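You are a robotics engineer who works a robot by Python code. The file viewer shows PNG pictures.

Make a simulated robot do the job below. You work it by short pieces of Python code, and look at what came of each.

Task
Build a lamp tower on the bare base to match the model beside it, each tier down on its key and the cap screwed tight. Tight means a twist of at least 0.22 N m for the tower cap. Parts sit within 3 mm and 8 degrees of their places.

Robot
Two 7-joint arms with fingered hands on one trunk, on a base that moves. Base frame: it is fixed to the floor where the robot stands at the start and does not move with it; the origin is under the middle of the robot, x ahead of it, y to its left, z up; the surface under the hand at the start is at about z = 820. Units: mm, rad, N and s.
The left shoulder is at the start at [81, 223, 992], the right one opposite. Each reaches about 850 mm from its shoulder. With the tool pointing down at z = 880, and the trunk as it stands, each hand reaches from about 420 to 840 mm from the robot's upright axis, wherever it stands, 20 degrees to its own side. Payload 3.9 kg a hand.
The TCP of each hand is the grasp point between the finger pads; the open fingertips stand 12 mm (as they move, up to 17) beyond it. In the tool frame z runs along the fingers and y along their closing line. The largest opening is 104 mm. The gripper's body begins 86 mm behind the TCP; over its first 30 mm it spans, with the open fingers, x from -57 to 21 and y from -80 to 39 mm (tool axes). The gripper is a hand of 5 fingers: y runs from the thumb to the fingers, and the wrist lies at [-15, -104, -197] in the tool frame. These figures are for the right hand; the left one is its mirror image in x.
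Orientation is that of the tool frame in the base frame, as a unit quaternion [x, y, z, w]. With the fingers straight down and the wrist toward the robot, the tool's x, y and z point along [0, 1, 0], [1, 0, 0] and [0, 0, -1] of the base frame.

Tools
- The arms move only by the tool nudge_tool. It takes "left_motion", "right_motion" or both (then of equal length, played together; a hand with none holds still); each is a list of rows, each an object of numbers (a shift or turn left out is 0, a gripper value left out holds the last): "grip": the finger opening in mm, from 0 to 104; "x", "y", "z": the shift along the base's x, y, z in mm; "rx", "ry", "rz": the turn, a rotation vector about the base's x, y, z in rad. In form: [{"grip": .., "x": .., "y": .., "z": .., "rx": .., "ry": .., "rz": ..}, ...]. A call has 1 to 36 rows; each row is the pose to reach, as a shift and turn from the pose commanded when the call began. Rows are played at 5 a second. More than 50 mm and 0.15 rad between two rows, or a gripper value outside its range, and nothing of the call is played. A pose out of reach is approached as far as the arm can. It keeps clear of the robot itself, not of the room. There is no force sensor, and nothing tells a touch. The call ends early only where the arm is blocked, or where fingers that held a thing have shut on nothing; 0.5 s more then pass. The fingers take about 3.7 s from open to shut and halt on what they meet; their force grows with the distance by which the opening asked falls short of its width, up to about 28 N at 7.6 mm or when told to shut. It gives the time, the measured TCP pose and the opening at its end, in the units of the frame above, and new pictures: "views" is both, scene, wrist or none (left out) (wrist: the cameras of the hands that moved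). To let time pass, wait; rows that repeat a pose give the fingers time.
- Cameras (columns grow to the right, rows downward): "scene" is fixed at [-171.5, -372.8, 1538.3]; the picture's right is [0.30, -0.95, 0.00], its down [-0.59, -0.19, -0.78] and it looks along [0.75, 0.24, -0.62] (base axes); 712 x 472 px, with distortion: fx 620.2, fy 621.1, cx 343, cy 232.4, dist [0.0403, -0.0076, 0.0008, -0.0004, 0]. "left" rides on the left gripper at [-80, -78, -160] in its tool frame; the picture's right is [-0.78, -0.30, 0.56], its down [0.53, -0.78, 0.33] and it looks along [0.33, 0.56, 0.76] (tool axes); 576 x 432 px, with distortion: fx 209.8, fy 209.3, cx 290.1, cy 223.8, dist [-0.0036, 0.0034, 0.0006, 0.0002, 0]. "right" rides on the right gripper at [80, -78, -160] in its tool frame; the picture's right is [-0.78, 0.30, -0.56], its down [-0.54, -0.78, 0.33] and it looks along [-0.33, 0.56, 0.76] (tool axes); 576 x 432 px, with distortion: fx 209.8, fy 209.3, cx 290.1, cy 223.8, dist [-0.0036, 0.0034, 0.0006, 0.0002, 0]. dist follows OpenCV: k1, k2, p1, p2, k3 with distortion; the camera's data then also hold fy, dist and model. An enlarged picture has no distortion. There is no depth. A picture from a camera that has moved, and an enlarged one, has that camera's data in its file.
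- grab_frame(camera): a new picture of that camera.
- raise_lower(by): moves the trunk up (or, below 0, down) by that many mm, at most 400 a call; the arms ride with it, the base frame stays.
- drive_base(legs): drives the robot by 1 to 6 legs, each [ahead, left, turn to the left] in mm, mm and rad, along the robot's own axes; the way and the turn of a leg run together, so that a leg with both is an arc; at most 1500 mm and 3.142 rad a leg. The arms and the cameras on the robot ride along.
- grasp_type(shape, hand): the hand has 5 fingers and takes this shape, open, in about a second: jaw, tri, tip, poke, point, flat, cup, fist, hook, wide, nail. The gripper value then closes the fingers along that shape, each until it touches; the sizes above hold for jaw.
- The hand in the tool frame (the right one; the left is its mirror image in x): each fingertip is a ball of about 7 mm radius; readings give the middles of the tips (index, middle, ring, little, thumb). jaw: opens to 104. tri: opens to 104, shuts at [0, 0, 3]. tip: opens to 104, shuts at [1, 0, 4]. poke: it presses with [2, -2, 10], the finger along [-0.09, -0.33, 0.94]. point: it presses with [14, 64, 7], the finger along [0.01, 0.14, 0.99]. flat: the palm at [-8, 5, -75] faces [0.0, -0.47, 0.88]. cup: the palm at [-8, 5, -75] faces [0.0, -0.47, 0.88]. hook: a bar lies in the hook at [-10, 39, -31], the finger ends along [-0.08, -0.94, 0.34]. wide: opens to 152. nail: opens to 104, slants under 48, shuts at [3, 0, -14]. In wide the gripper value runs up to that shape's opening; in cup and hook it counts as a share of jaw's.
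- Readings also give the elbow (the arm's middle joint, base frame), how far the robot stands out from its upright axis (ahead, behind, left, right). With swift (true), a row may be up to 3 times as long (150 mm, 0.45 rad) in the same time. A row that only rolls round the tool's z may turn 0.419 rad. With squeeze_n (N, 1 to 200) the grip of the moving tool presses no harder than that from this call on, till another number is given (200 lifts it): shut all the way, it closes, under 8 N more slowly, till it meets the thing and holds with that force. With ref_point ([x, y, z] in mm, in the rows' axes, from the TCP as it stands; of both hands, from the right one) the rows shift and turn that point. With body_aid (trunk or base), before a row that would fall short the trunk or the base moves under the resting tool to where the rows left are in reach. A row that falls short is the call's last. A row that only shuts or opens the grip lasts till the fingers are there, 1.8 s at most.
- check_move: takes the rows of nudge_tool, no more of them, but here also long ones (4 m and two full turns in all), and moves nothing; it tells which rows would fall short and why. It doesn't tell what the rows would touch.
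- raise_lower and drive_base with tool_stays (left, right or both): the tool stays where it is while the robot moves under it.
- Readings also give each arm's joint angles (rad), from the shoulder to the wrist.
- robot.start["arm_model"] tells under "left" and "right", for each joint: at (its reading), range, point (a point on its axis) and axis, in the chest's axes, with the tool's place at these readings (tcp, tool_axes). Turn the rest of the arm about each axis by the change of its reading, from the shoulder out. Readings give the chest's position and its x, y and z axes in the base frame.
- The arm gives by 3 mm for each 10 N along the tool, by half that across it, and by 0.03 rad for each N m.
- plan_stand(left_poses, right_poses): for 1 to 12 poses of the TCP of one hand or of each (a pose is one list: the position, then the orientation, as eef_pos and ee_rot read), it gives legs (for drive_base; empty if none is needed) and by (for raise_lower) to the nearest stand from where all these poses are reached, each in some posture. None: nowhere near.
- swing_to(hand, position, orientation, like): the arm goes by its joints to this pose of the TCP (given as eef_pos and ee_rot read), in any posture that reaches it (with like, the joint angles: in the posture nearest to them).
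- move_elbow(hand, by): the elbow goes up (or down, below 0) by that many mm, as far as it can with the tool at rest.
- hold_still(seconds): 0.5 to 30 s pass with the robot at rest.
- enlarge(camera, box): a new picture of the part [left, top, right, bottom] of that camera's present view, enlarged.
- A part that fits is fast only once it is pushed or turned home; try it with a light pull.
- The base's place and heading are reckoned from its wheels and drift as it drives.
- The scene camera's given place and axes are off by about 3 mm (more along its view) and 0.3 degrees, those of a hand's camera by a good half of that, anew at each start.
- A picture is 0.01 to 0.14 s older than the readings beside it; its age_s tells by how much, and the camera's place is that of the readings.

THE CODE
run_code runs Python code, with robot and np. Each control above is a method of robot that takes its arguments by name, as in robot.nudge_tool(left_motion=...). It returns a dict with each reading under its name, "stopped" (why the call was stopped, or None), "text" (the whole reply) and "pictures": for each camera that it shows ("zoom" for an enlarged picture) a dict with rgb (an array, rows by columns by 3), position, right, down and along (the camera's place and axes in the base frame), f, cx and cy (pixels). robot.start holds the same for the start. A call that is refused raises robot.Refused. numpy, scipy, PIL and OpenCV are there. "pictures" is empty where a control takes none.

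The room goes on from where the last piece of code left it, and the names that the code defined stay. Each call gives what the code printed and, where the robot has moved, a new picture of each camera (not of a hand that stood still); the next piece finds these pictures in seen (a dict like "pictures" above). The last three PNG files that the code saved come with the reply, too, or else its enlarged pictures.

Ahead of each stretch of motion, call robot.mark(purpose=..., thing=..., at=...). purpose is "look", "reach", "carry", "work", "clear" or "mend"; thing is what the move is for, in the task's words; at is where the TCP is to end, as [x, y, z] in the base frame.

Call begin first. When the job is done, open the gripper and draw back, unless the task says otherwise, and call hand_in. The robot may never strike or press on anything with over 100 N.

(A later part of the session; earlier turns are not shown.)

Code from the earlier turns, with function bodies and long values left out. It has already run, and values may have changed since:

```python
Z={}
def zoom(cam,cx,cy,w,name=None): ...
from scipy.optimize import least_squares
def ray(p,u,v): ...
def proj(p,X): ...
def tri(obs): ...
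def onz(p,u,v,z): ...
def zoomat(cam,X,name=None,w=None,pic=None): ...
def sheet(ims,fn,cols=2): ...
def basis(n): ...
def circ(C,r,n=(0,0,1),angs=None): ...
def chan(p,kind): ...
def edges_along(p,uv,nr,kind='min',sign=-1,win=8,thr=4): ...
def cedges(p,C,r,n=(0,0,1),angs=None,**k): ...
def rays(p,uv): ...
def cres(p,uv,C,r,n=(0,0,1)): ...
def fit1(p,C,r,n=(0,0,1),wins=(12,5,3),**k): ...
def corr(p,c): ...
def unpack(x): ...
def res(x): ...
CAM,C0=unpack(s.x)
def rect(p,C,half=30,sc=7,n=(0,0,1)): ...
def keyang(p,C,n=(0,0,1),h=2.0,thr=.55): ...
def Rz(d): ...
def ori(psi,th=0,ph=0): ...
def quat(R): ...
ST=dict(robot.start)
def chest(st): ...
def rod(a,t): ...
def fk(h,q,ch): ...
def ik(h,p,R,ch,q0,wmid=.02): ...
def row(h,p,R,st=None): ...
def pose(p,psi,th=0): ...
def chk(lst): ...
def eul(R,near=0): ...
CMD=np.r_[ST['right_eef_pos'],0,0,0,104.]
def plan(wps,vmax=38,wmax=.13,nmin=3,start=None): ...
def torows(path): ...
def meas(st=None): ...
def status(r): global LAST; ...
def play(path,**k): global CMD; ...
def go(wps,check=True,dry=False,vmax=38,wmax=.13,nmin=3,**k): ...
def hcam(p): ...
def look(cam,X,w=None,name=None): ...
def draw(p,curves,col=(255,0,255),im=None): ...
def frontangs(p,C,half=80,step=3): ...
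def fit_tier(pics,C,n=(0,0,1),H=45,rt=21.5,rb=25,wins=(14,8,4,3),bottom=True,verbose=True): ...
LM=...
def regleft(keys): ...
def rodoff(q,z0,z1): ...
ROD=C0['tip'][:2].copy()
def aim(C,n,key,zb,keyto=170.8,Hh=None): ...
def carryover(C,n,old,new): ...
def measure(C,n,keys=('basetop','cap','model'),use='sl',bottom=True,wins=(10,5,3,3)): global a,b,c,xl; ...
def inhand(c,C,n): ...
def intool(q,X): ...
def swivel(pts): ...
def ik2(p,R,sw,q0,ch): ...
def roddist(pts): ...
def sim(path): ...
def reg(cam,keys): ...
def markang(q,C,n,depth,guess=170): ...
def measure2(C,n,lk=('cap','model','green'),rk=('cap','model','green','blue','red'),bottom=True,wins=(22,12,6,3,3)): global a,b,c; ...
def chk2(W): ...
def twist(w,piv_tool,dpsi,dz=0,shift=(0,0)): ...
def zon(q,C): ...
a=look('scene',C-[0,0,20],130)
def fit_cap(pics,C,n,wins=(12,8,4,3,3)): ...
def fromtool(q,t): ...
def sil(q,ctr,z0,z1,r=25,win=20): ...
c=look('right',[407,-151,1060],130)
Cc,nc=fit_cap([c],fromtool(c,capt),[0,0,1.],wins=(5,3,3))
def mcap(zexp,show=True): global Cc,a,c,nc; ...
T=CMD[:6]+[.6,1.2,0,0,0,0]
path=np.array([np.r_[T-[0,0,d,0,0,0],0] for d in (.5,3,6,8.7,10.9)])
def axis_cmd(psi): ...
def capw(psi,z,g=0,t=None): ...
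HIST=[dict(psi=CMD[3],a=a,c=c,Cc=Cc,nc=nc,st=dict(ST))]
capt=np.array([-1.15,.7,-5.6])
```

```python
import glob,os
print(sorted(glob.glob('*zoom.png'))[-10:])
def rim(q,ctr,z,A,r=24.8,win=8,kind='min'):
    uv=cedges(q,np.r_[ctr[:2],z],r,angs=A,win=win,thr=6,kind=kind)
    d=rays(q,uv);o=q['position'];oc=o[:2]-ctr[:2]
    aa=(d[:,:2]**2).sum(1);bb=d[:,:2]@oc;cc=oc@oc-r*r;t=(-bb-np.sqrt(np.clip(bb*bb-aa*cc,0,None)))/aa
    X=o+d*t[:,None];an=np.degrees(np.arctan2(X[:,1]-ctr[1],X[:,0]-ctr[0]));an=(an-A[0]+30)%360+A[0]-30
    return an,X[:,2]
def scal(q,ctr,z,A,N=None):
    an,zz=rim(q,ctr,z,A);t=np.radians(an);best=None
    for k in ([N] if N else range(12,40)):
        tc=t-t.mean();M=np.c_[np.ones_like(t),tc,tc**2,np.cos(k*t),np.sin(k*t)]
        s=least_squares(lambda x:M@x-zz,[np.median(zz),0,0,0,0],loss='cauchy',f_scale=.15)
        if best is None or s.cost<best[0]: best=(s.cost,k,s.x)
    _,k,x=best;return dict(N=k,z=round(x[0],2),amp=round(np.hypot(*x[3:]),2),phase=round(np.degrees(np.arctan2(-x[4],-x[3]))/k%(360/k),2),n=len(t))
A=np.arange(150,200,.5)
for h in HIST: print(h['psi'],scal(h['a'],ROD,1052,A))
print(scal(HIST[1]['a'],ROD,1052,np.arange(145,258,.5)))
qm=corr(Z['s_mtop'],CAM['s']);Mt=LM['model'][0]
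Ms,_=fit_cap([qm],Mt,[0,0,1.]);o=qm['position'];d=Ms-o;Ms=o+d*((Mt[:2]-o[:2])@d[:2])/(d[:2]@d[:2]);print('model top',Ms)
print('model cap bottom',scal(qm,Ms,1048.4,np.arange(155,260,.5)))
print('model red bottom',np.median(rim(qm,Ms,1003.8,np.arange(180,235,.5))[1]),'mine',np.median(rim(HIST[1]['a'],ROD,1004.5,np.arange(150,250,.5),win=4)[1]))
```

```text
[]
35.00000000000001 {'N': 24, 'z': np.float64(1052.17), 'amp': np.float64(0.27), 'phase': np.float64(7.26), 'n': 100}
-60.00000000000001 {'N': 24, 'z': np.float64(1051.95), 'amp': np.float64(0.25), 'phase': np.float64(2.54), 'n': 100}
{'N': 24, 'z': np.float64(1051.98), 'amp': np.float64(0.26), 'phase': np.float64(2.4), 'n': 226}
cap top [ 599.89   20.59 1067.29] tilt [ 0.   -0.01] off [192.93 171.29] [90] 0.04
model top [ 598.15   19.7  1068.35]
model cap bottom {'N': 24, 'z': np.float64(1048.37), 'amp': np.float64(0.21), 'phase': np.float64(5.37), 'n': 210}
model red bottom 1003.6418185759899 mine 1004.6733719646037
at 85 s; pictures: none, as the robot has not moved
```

```python
capt=np.array([-1.1,.6,-4.85])
def backpath(zn,psi1=128,g=70):
    w=CMD.copy();w[6]=g
    return np.vstack([w,plan([capw(psi1,zn,g)],start=w,wmax=.3),capw(psi1,zn,0)])
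path=backpath(1065)
rows=torows(path);print(len(rows));print(robot.check_move(right_motion=rows)['text'][:200])
robot.mark(purpose='work',thing='tower cap',at=[407,-148,1065])
try:
    r=play(path,squeeze_n=14)
    Ca=mcap(1071.8);print(scal(a,ROD,1052,np.arange(165,258,.5),24))
except robot.Refused as e: print('refused',e)
```

```text
15
right hand would fall short: row 13, 14, 15 (row 13: joint 1, 6 at its end (1 is at the shoulder); short by 2.0 mm and 2.583 rad; another posture of the arm reaches the last pose; with body_aid the ro
t 91.3 stopped None | cmd [ 406.9  -148.47 1065.    128.      0.      0.      0.  ] | meas [ 405.7 -149.  1066.5] [128.07   0.04   0.11] grip 42.7
  tips [[8.6, 27.4, 4.2], [-8.8, 26.9, 3.9], [-25.3, -6.5, -60.7], [-36.7, -7.5, -67.3], [0.3, -29.7, 3.2]] q [2.178, 0.686, -1.192, 1.525, 2.506, -1.866, -0.962] chest [44.8, -0.9, 1001.0]
cap top [ 408.72 -149.89 1070.57] tilt [-0.15 -0.02] off [1.76 0.82] [79] 0.033
cap top [ 404.2  -147.61 1069.63] tilt [0.22 0.05] off [-2.76  3.09] [58] 0.035
z on axis 1072.03 | scene lateral [-0.36  0.93] 0.13 | hand lateral [-0.99  0.14] 1.25 | in tool [-0.47  1.43 -5.6 ]
{'N': 24, 'z': np.float64(1052.01), 'amp': np.float64(0.25), 'phase': np.float64(2.27), 'n': 186}
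at 91 s; pictures: scene, right, a.png
```

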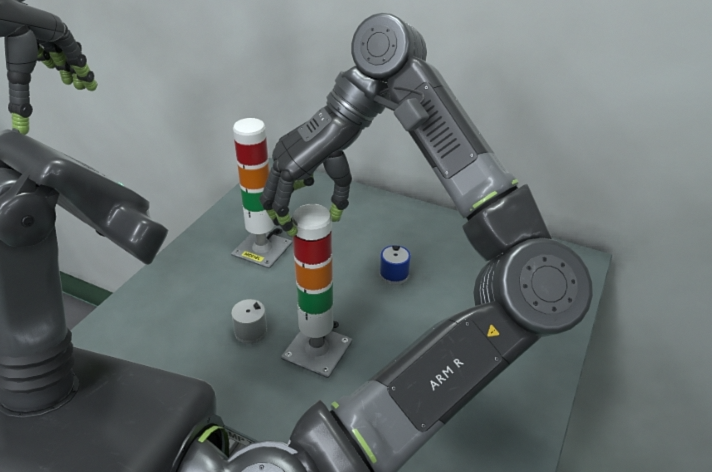

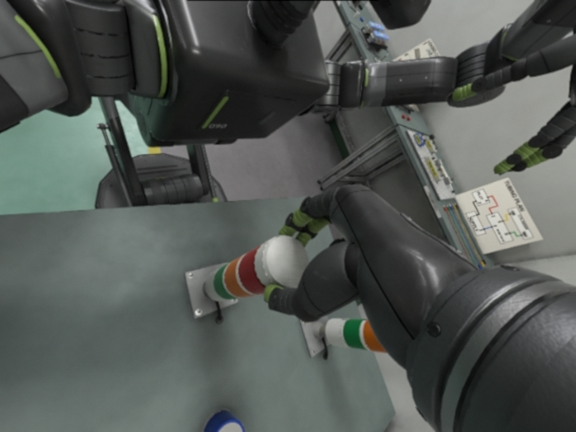

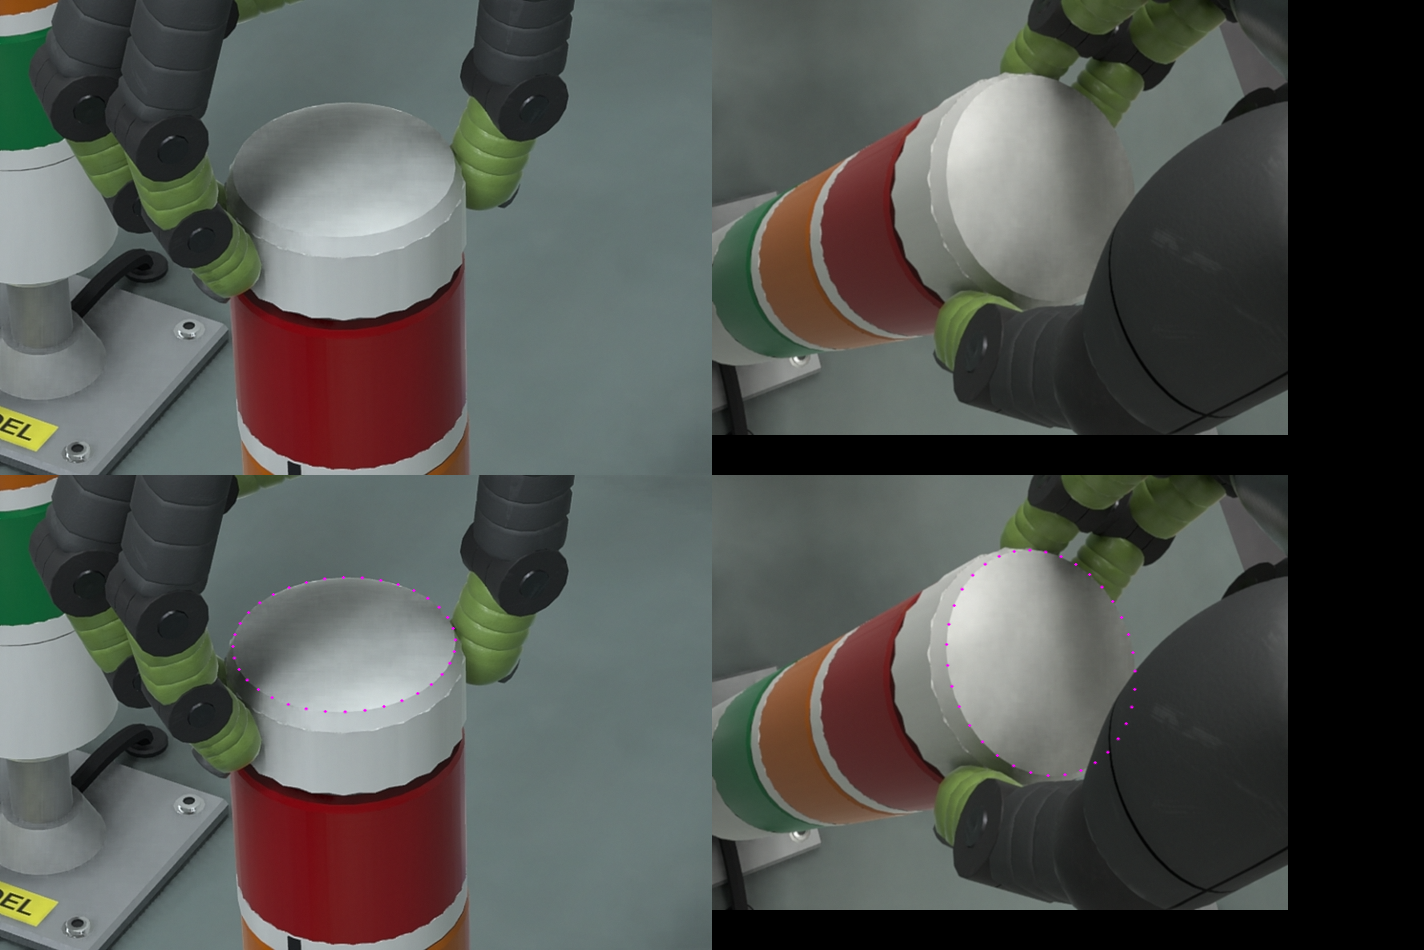

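```python
_torows=torows
def torows(path):
    rows=_torows(path)
    if np.allclose(np.array(path)[:,4:6],CMD[4:6]):
        for r_,w in zip(rows,path): r_['rx']=r_['ry']=0.;r_['rz']=float(np.radians(w[3]-CMD[3]))
    return rows
PH=2.27;ZB=1052.0;TOT=185
def after(dpsi):
    global PH,ZB,TOT
    mcap(ZB+20-abs(dpsi)/360)
    psi=CMD[3];A=np.arange(145,258,.5)
    if psi>100: A=A[A>165]
    elif 15<psi<=100: A=A[A<min(psi+180-17,258)]
    elif -35<psi<=15: A=A[A>psi+180+17]
    s=scal(a,ROD,ZB-abs(dpsi)/360,A,24);TOT-=dpsi
    print(s,'turned',TOT,'dz %.2f'%(s['z']-ZB),'lag deg %.1f'%((s['phase']-(PH+dpsi)+4)%15-4));PH=s['phase'];ZB=s['z']
    HIST.append(dict(psi=CMD[3],a=a,c=c,Cc=Cc,nc=nc,st=dict(ST),s=s))
capt=np.array([-.8,.9,-5.5])
r=go([capw(35,1064.2)],wmax=.2);after(-93)
```

```text
11 rows
t 93.9 stopped None | cmd [ 406.2 -149.6 1064.2   35.     0.     0.     0. ] | meas [ 406.3 -149.9 1065.5] [34.97 -0.05 -0.15] grip 42.2
  tips [[9.2, 27.3, 3.8], [-8.8, 26.9, 3.9], [-25.0, -4.1, -65.1], [-37.0, -5.8, -70.3], [0.3, -29.7, 3.2]] q [2.55, 0.948, -1.431, 2.032, 1.939, -1.454, 0.611] chest [44.7, -0.8, 1001.0]
cap top [ 403.96 -151.89 1074.16] tilt [0.14 0.04] off [-3.   -1.19] [39] 0.047
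cap top [ 407.39 -148.61 1069.34] tilt [ 0.02 -0.  ] off [0.43 2.09] [65] 0.038
z on axis 1071.73 | scene lateral [-0.36  0.93] -0.04 | hand lateral [0.18 0.98] 0.36 | in tool [-0.81  1.44 -5.81]
{'N': 24, 'z': np.float64(1051.66), 'amp': np.float64(0.27), 'phase': np.float64(0.57), 'n': 106} turned 278 dz -0.34 lag deg 1.3
at 94 s; pictures: scene, right, a.png
```

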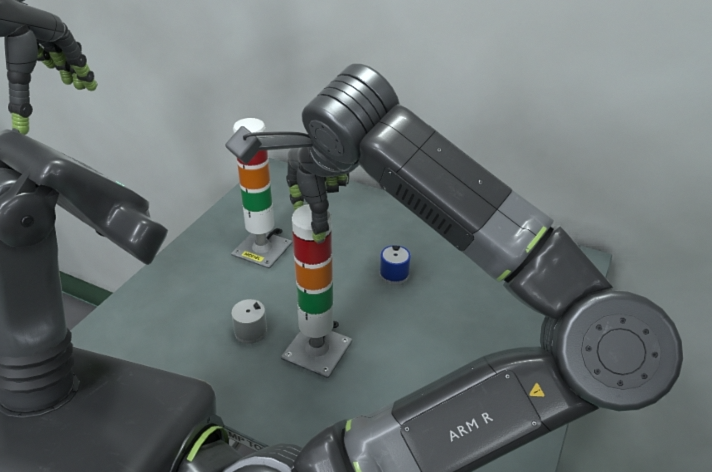

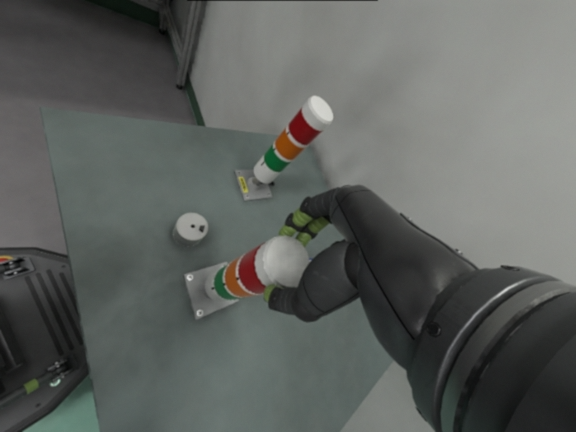

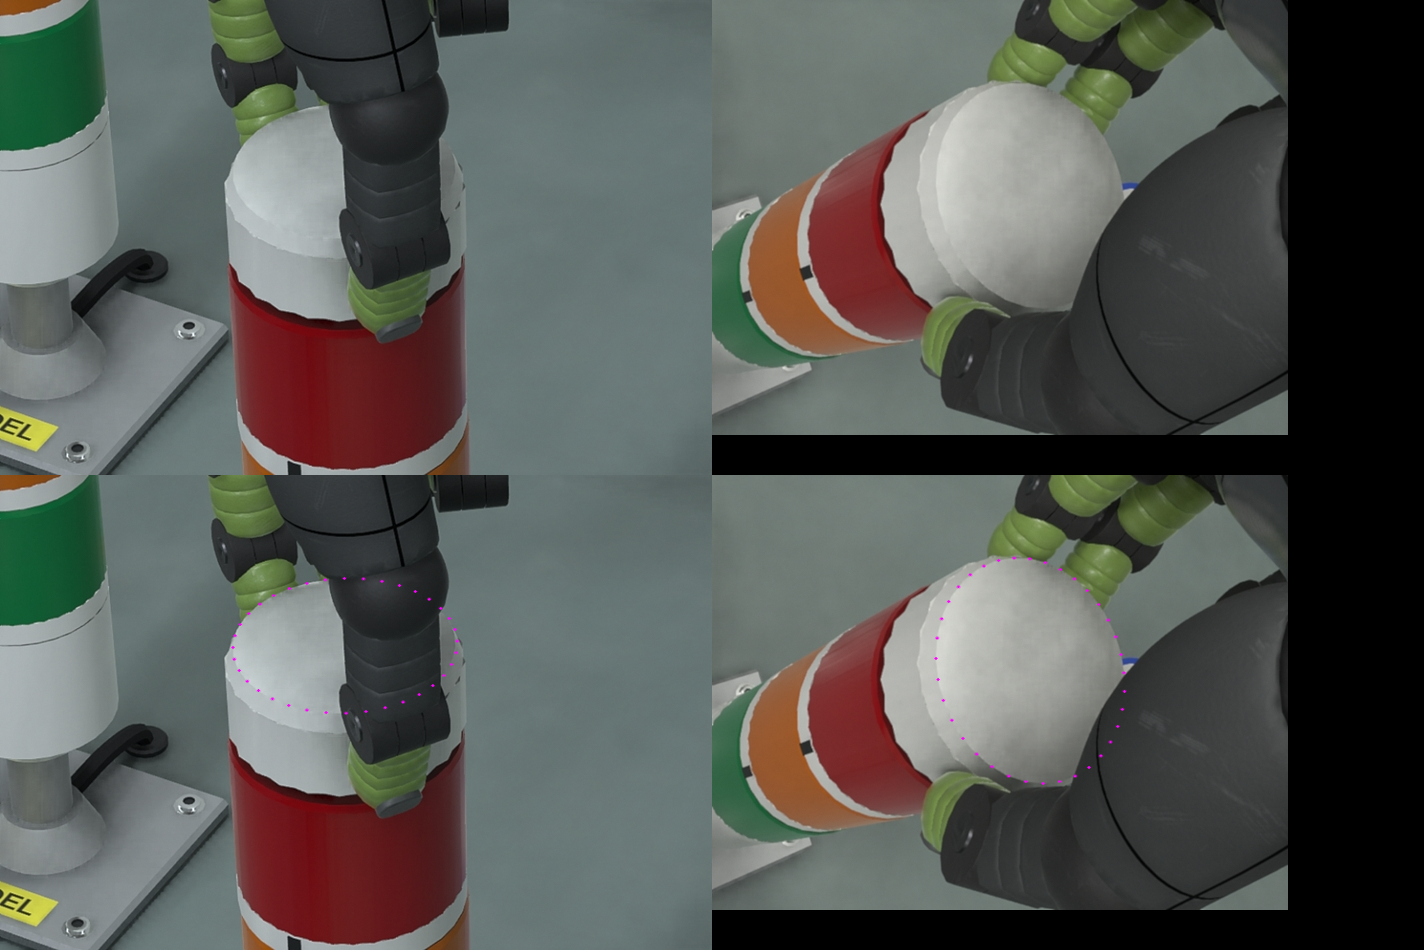

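```python
r=go([capw(-58,1063.7)],wmax=.2);after(-93)
```

```text
11 rows
t 96.4 stopped None | cmd [ 407.6  -150.97 1063.7   -58.      0.      0.      0.  ] | meas [ 405.9 -150.3 1065.2] [-57.84   0.11  -0.03] grip 41.5
  tips [[9.2, 27.3, 3.8], [-8.0, 27.2, 5.0], [-25.0, -4.1, -65.1], [-37.0, -5.8, -70.3], [-0.6, -31.6, 3.2]] q [2.834, 0.482, -1.796, 1.885, 1.977, -2.007, 2.196] chest [44.2, -0.0, 1000.4]
cap top [ 414.81 -147.29 1064.77] tilt [-0.13 -0.96] off [7.85 3.42] [37] 0.062
cap top [ 406.05 -150.94 1068.82] tilt [0.09 0.03] off [-0.9  -0.24] [60] 0.033
z on axis 1071.23 | scene lateral [-0.36  0.93] 0.38 | hand lateral [ 0.97 -0.23] 0.27 | in tool [-0.8   1.01 -5.71]
{'N': 24, 'z': np.float64(1051.51), 'amp': np.float64(0.26), 'phase': np.float64(12.74), 'n': 226} turned 371 dz -0.15 lag deg 0.2
at 96 s; pictures: scene, right, a.png
```

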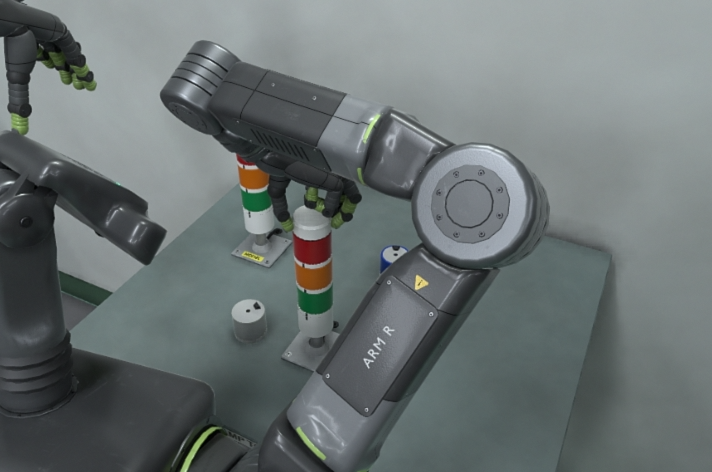

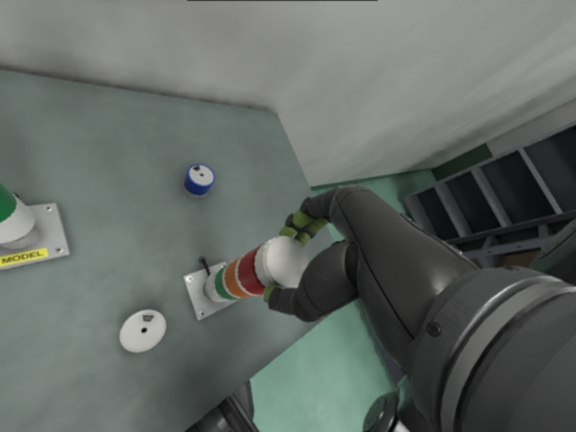

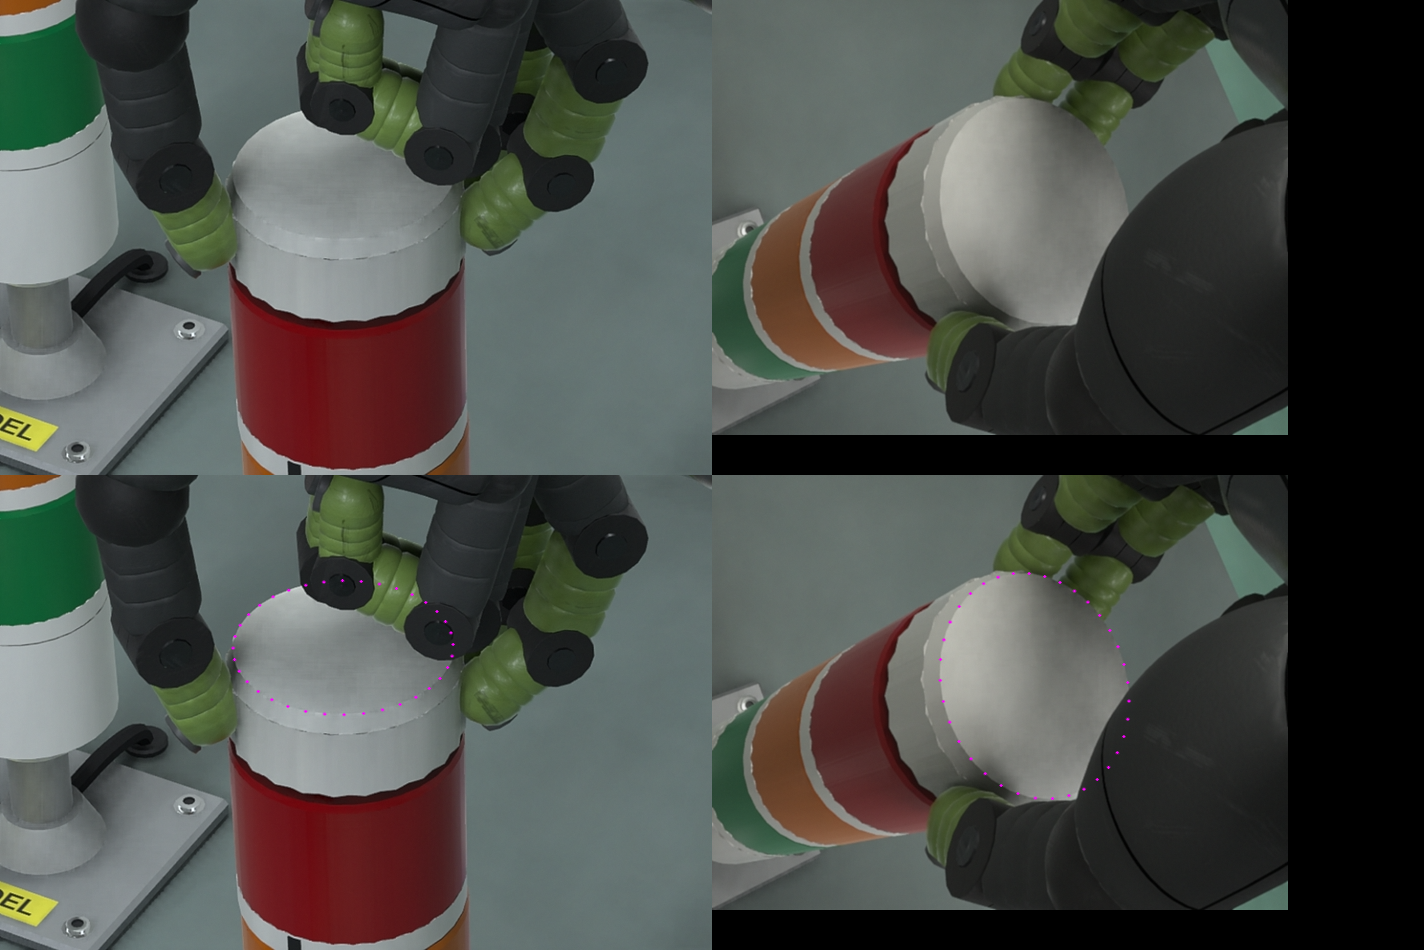

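```python
def windback(psi1=128,sq=14):
    path=backpath(ZB+13.2,psi1,68)
    t=robot.check_move(right_motion=torows(path))['text']
    assert 'every row' in t,t
    play(path,squeeze_n=sq);after(0)
def stroke(psi1,wmax=.2):
    d=psi1-CMD[3];go([capw(psi1,ZB+12.8+d/360)],wmax=wmax);after(d)
robot.mark(purpose='work',thing='tower cap',at=[407,-151,1064])
windback();stroke(-58)
```

```text
t 103.2 stopped None | cmd [ 407.32 -148.52 1064.71  128.      0.      0.      0.  ] | meas [ 405.7 -148.  1065.3] [127.81   0.03  -0.25] grip 40.7
  tips [[8.9, 28.7, 3.8], [-8.4, 27.4, 3.6], [-24.9, -5.9, -65.3], [-36.4, -6.3, -70.3], [-0.2, -30.5, 3.4]] q [2.183, 0.691, -1.206, 1.527, 2.513, -1.859, -0.969] chest [43.2, -0.2, 1001.1]
cap top [ 408.44 -149.99 1070.28] tilt [-0.13 -0.01] off [1.48 0.71] [80] 0.034
cap top [ 406.52 -149.25 1071.34] tilt [-0.74  1.11] off [-0.44  1.45] [58] 0.044
z on axis 1071.51 | scene lateral [-0.36  0.93] 0.13 | hand lateral [-0.99  0.13] 0.07 | in tool [ 0.63 -0.04 -8.02]
{'N': 24, 'z': np.float64(1051.51), 'amp': np.float64(0.25), 'phase': np.float64(12.73), 'n': 185} turned 371 dz 0.00 lag deg -0.0
19 rows
t 107.4 stopped None | cmd [ 407.6  -150.97 1063.79  -58.      0.      0.      0.  ] | meas [ 405.5 -150.9 1065. ] [-58.2  -0.2  -0.3] grip 39.7
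  tips [[9.7, 25.4, 4.2], [-9.0, 25.9, 3.2], [-25.3, -4.7, -65.7], [-37.3, -5.9, -71.0], [-1.2, -30.3, 3.0]] q [2.827, 0.482, -1.794, 1.885, 1.972, -2.014, 2.196] chest [44.3, 0.2, 1001.8]
cap top [ 413.17 -148.02 1065.64] tilt [-0.35 -0.76] off [6.21 2.68] [40] 0.046
cap top [ 405.05 -150.91 1069.63] tilt [-0.06 -0.2 ] off [-1.91 -0.21] [64] 0.032
z on axis 1070.76 | scene lateral [-0.36  0.93] 0.28 | hand lateral [ 0.97 -0.24] -0.13 | in tool [-0.81  0.07 -6.  ]
{'N': 24, 'z': np.float64(1050.98), 'amp': np.float64(0.27), 'phase': np.float64(8.26), 'n': 226} turned 557.0 dz -0.53 lag deg 1.5
at 107 s; pictures: scene, a.png
```

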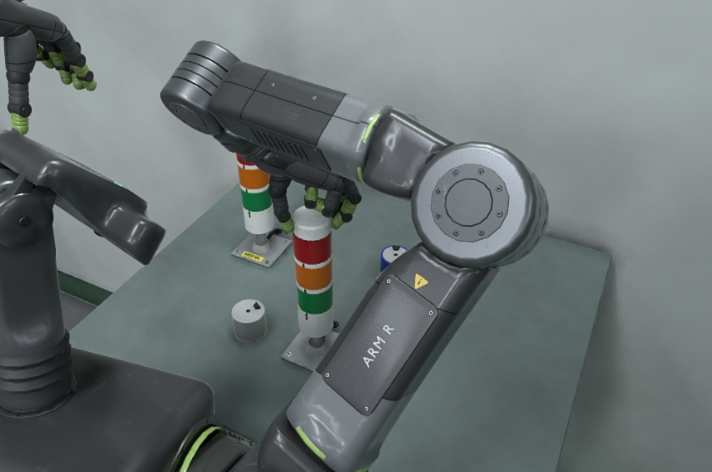

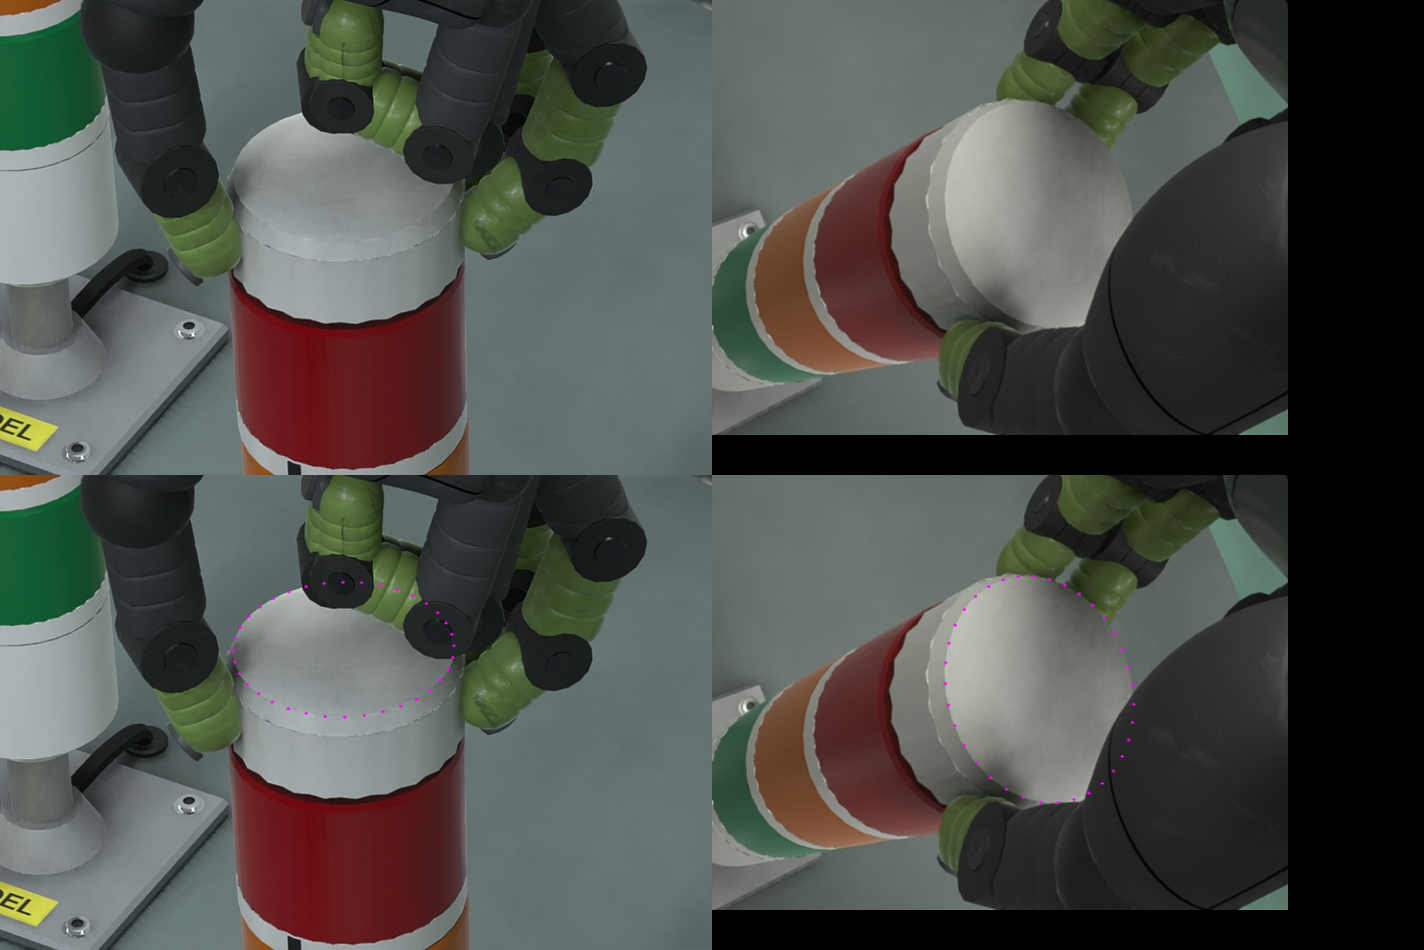

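```python
windback();stroke(-58)
```

```text
t 113.6 stopped None | cmd [ 407.32 -148.52 1064.18  128.      0.      0.      0.  ] | meas [ 407.3 -148.  1065.8] [128.07  -0.07  -0.22] grip 41.3
  tips [[10.1, 28.8, 4.9], [-8.6, 27.3, 3.8], [-24.8, -6.4, -60.4], [-36.4, -7.9, -65.9], [0.7, -30.3, 3.0]] q [2.161, 0.682, -1.171, 1.525, 2.498, -1.873, -0.955] chest [45.5, 0.7, 1000.5]
cap top [ 408.46 -149.99 1069.74] tilt [-0.16  0.02] off [1.51 0.72] [79] 0.028
cap top [ 404.9  -150.82 1073.  ] tilt [-0.84  1.51] off [-2.06 -0.11] [53] 0.055
z on axis 1071.00 | scene lateral [-0.36  0.93] 0.13 | hand lateral [-0.99  0.12] -0.21 | in tool [ 1.23 -0.35 -9.16]
{'N': 24, 'z': np.float64(1050.99), 'amp': np.float64(0.26), 'phase': np.float64(6.63), 'n': 185} turned 557.0 dz 0.01 lag deg -1.6
19 rows
t 117.9 stopped None | cmd [ 407.6  -150.97 1063.27  -58.      0.      0.      0.  ] | meas [ 405.9 -150.9 1065.2] [-57.95  -0.32  -0.27] grip 39.4
  tips [[9.5, 26.5, 4.6], [-8.0, 26.3, 3.7], [-24.4, -3.6, -66.0], [-36.7, -5.3, -70.5], [-0.9, -31.2, 3.1]] q [2.836, 0.48, -1.799, 1.883, 1.977, -2.011, 2.19] chest [43.5, 0.4, 1001.3]
cap top [ 408.16 -150.13 1069.5 ] tilt [-0.14  0.14] off [1.2  0.57] [37] 0.031
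cap top [ 406.17 -149.56 1068.9 ] tilt [ 0.02 -0.34] off [-0.79  1.14] [65] 0.048
z on axis 1070.50 | scene lateral [-0.36  0.93] 0.1 | hand lateral [ 0.97 -0.23] -0.24 | in tool [-0.45  0.13 -5.68]
{'N': 24, 'z': np.float64(1050.46), 'amp': np.float64(0.27), 'phase': np.float64(2.11), 'n': 226} turned 743.0 dz -0.53 lag deg 1.5
at 118 s; pictures: scene, a.png
```

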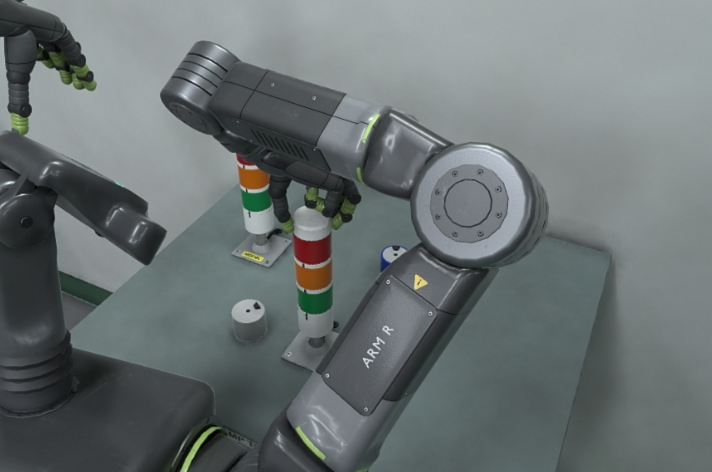

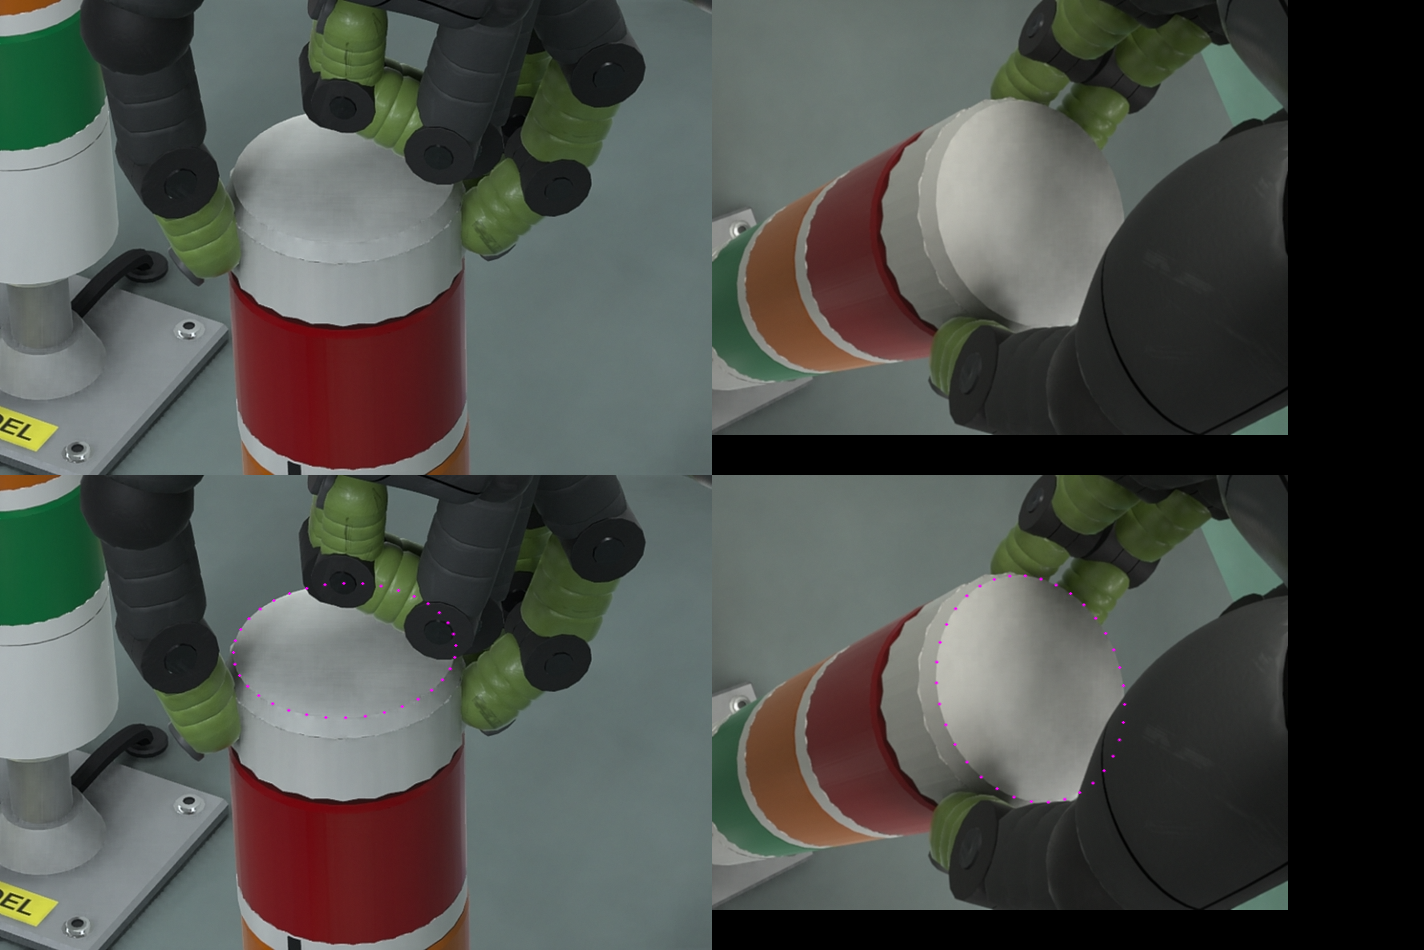

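```python
windback();stroke(-58)
```

```text
t 124.0 stopped None | cmd [ 407.32 -148.52 1063.66  128.      0.      0.      0.  ] | meas [ 405.3 -147.8 1063.8] [128.03   0.22  -0.07] grip 42.6
  tips [[8.7, 28.4, 3.9], [-7.7, 27.7, 4.0], [-25.0, -6.8, -61.7], [-35.4, -8.2, -66.6], [-0.1, -29.9, 3.3]] q [2.159, 0.684, -1.173, 1.529, 2.498, -1.871, -0.956] chest [44.2, -0.9, 1001.0]
cap top [ 408.34 -150.02 1069.31] tilt [-0.13  0.01] off [1.38 0.69] [79] 0.03
cap top [ 406.82 -150.52 1074.32] tilt [-0.74  2.15] off [-0.13  0.18] [55] 0.071
z on axis 1070.48 | scene lateral [-0.36  0.93] 0.15 | hand lateral [-0.99  0.12] -0.37 | in tool [  1.6   -0.95 -10.62]
{'N': 24, 'z': np.float64(1050.49), 'amp': np.float64(0.26), 'phase': np.float64(1.9), 'n': 185} turned 743.0 dz 0.03 lag deg -0.2
19 rows
t 128.2 stopped None | cmd [ 407.6  -150.97 1062.77  -58.      0.      0.      0.  ] | meas [ 406.7 -149.1 1065. ] [-57.73   0.16  -0.28] grip 41.8
  tips [[10.3, 26.7, 3.7], [-7.9, 26.0, 3.9], [-24.9, -5.4, -65.1], [-36.9, -6.2, -69.4], [-0.8, -30.8, 3.8]] q [2.831, 0.482, -1.798, 1.89, 1.97, -2.004, 2.196] chest [43.5, -0.9, 1001.3]
cap top [ 416.75 -146.51 1061.5 ] tilt [-0.58 -1.23] off [9.8 4.2] [38] 0.051
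cap top [ 405.68 -151.33 1068.19] tilt [-0.08 -0.08] off [-1.28 -0.63] [61] 0.038
z on axis 1069.58 | scene lateral [-0.36  0.93] 0.41 | hand lateral [ 0.97 -0.23] -0.2 | in tool [-1.3   0.67 -5.62]
{'N': 24, 'z': np.float64(1049.95), 'amp': np.float64(0.27), 'phase': np.float64(13.6), 'n': 226} turned 929.0 dz -0.54 lag deg 2.7
at 128 s; pictures: scene, a.png
```

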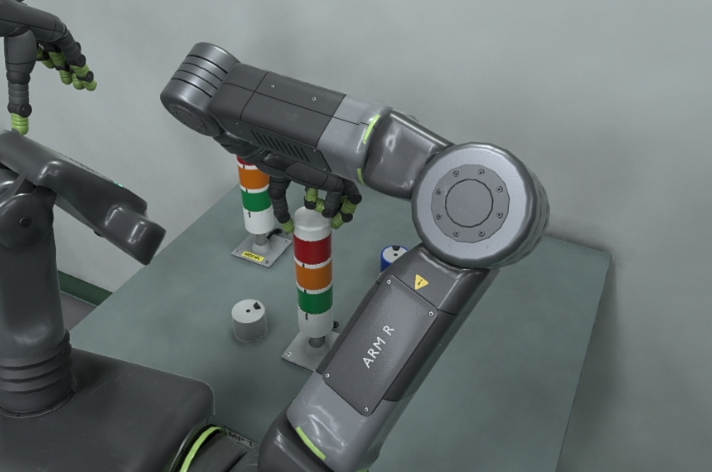

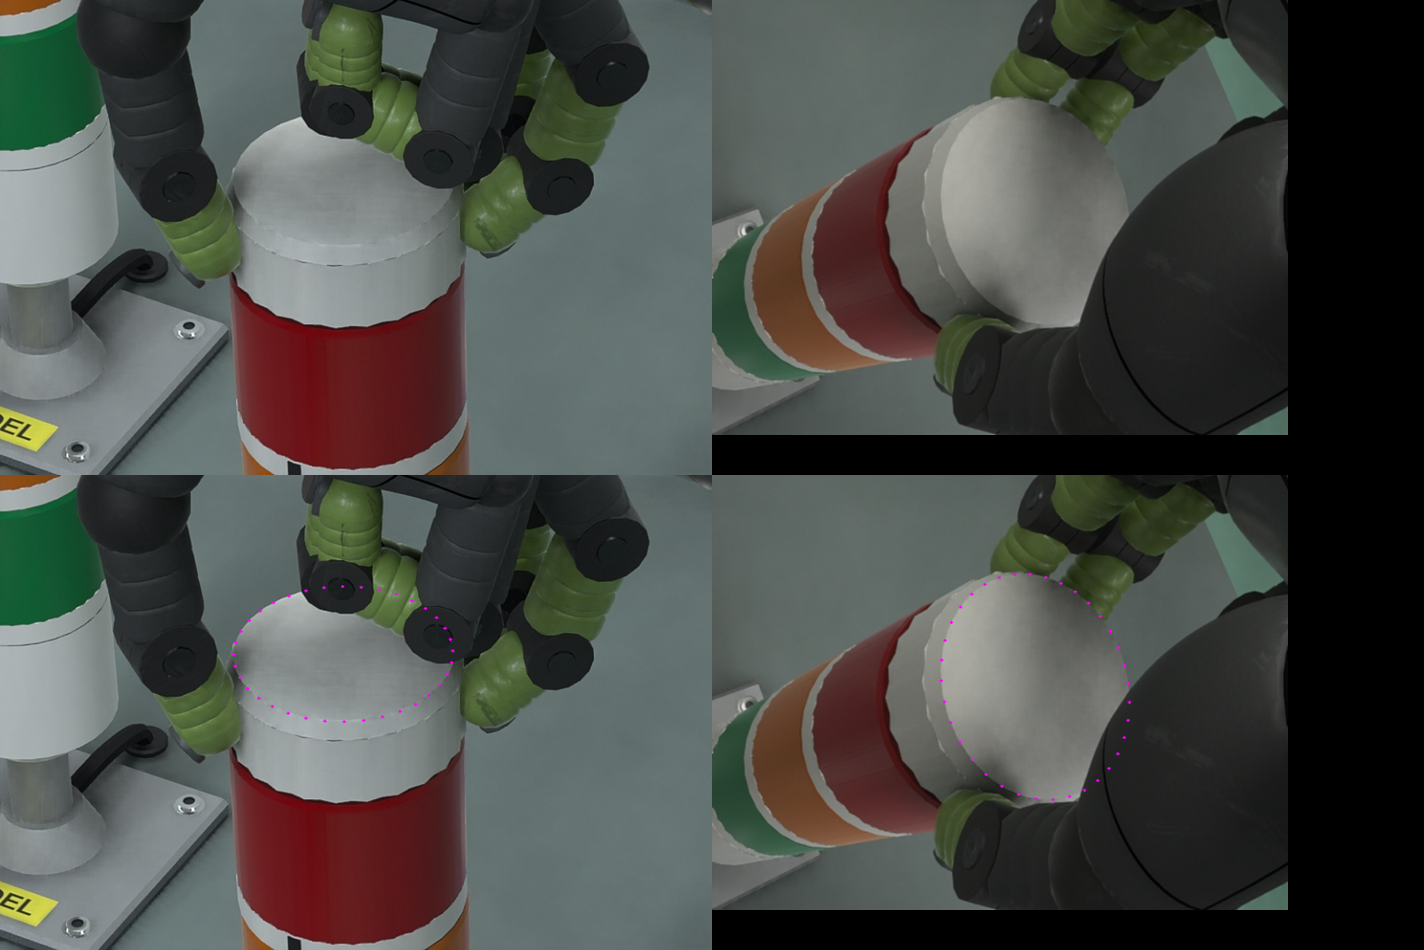

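```python
def parts(targets):
    for ps in targets:
        ph0=PH;d=ps-CMD[3];z0=ZB
        stroke(ps)
        lag=(PH-(ph0+d)+4)%15-4
        if abs(lag)>3.2 or (ZB-z0)>d/360+.11: print('LAG');break
windback();parts([60,-8,-58])
```

```text
t 134.3 stopped None | cmd [ 407.32 -148.52 1063.15  128.      0.      0.      0.  ] | meas [ 404.8 -149.3 1064.4] [127.81  -0.    -0.36] grip 41.5
  tips [[8.8, 27.8, 4.2], [-8.7, 28.4, 3.6], [-25.2, -6.8, -61.8], [-36.0, -6.5, -66.9], [0.5, -29.6, 3.1]] q [2.161, 0.691, -1.18, 1.532, 2.503, -1.866, -0.958] chest [44.5, -0.1, 1001.1]
cap top [ 409.03 -149.77 1068.24] tilt [-0.21  0.  ] off [2.08 0.93] [81] 0.033
cap top [ 404.75 -149.33 1070.68] tilt [-0.76  0.96] off [-2.21  1.37] [59] 0.064
z on axis 1069.97 | scene lateral [-0.36  0.93] 0.13 | hand lateral [-0.99  0.14] 0.95 | in tool [-0.41  0.64 -7.57]
{'N': 24, 'z': np.float64(1049.97), 'amp': np.float64(0.26), 'phase': np.float64(13.24), 'n': 185} turned 929.0 dz 0.02 lag deg -0.4
8 rows
t 136.3 stopped None | cmd [ 406.26 -149.47 1062.58   60.      0.      0.      0.  ] | meas [ 404.8 -149.4 1064.3] [59.87  0.    0.  ] grip 41.2
  tips [[8.9, 26.5, 4.0], [-8.7, 28.4, 3.6], [-25.9, -5.6, -64.9], [-36.5, -4.6, -71.0], [0.5, -29.6, 3.1]] q [2.398, 0.96, -1.337, 1.93, 2.115, -1.428, 0.113] chest [43.2, 0.6, 1002.7]
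cap top [ 405.88 -151.06 1070.63] tilt [0.08 0.16] off [-1.07 -0.36] [56] 0.036
cap top [ 407.03 -148.76 1068.59] tilt [0.21 0.39] off [0.07 1.94] [67] 0.049
z on axis 1069.77 | scene lateral [-0.36  0.93] 0.05 | hand lateral [-0.24  0.97] 0.45 | in tool [-1.11  1.29 -5.98]
{'N': 24, 'z': np.float64(1049.73), 'amp': np.float64(0.26), 'phase': np.float64(6.41), 'n': 156} turned 997.0 dz -0.24 lag deg 1.2
8 rows
t 138.3 stopped None | cmd [ 406.62 -149.94 1062.34   -8.      0.      0.      0.  ] | meas [ 405.5 -149.5 1064.8] [-8.03 -0.09  0.08] grip 40.7
  tips [[8.9, 26.5, 4.0], [-8.7, 28.4, 3.6], [-25.9, -5.6, -64.9], [-36.5, -4.6, -71.0], [0.5, -29.6, 3.1]] q [2.688, 0.771, -1.539, 2.08, 1.782, -1.735, 1.431] chest [43.3, 0.9, 1002.3]
cap top [ 409.44 -149.69 1067.54] tilt [-0.03 -0.22] off [2.49 1.02] [30] 0.032
cap top [ 407.18 -149.11 1069.13] tilt [0.88 0.02] off [0.22 1.6 ] [61] 0.051
z on axis 1069.58 | scene lateral [-0.36  0.93] 0.06 | hand lateral [0.8 0.6] -0.46 | in tool [-0.58  0.84 -6.84]
{'N': 24, 'z': np.float64(1049.64), 'amp': np.float64(0.27), 'phase': np.float64(12.78), 'n': 137} turned 1065.0 dz -0.09 lag deg -0.6
7 rows
t 140.1 stopped None | cmd [ 407.6  -150.97 1062.3   -58.      0.      0.      0.  ] | meas [ 406.8 -149.  1064.7] [-57.95   0.     0.  ] grip 41.0
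  tips [[9.0, 26.3, 4.3], [-8.5, 27.1, 4.5], [-25.9, -5.6, -64.9], [-36.5, -4.6, -71.0], [-1.0, -31.0, 3.2]] q [2.82, 0.485, -1.787, 1.888, 1.97, -2.012, 2.206] chest [43.4, 0.4, 1002.6]
cap top [ 408.98 -149.77 1067.72] tilt [-0.09 -0.11] off [2.03 0.94] [36] 0.037
cap top [ 405.99 -151.87 1067.75] tilt [ 0.03 -0.29] off [-0.97 -1.16] [62] 0.033
z on axis 1069.41 | scene lateral [-0.36  0.93] 0.15 | hand lateral [ 0.97 -0.25] -0.12 | in tool [-1.85  0.51 -5.7 ]
{'N': 24, 'z': np.float64(1049.44), 'amp': np.float64(0.27), 'phase': np.float64(9.77), 'n': 226} turned 1115.0 dz -0.20 lag deg 2.0
at 140 s; pictures: scene, a.png
```

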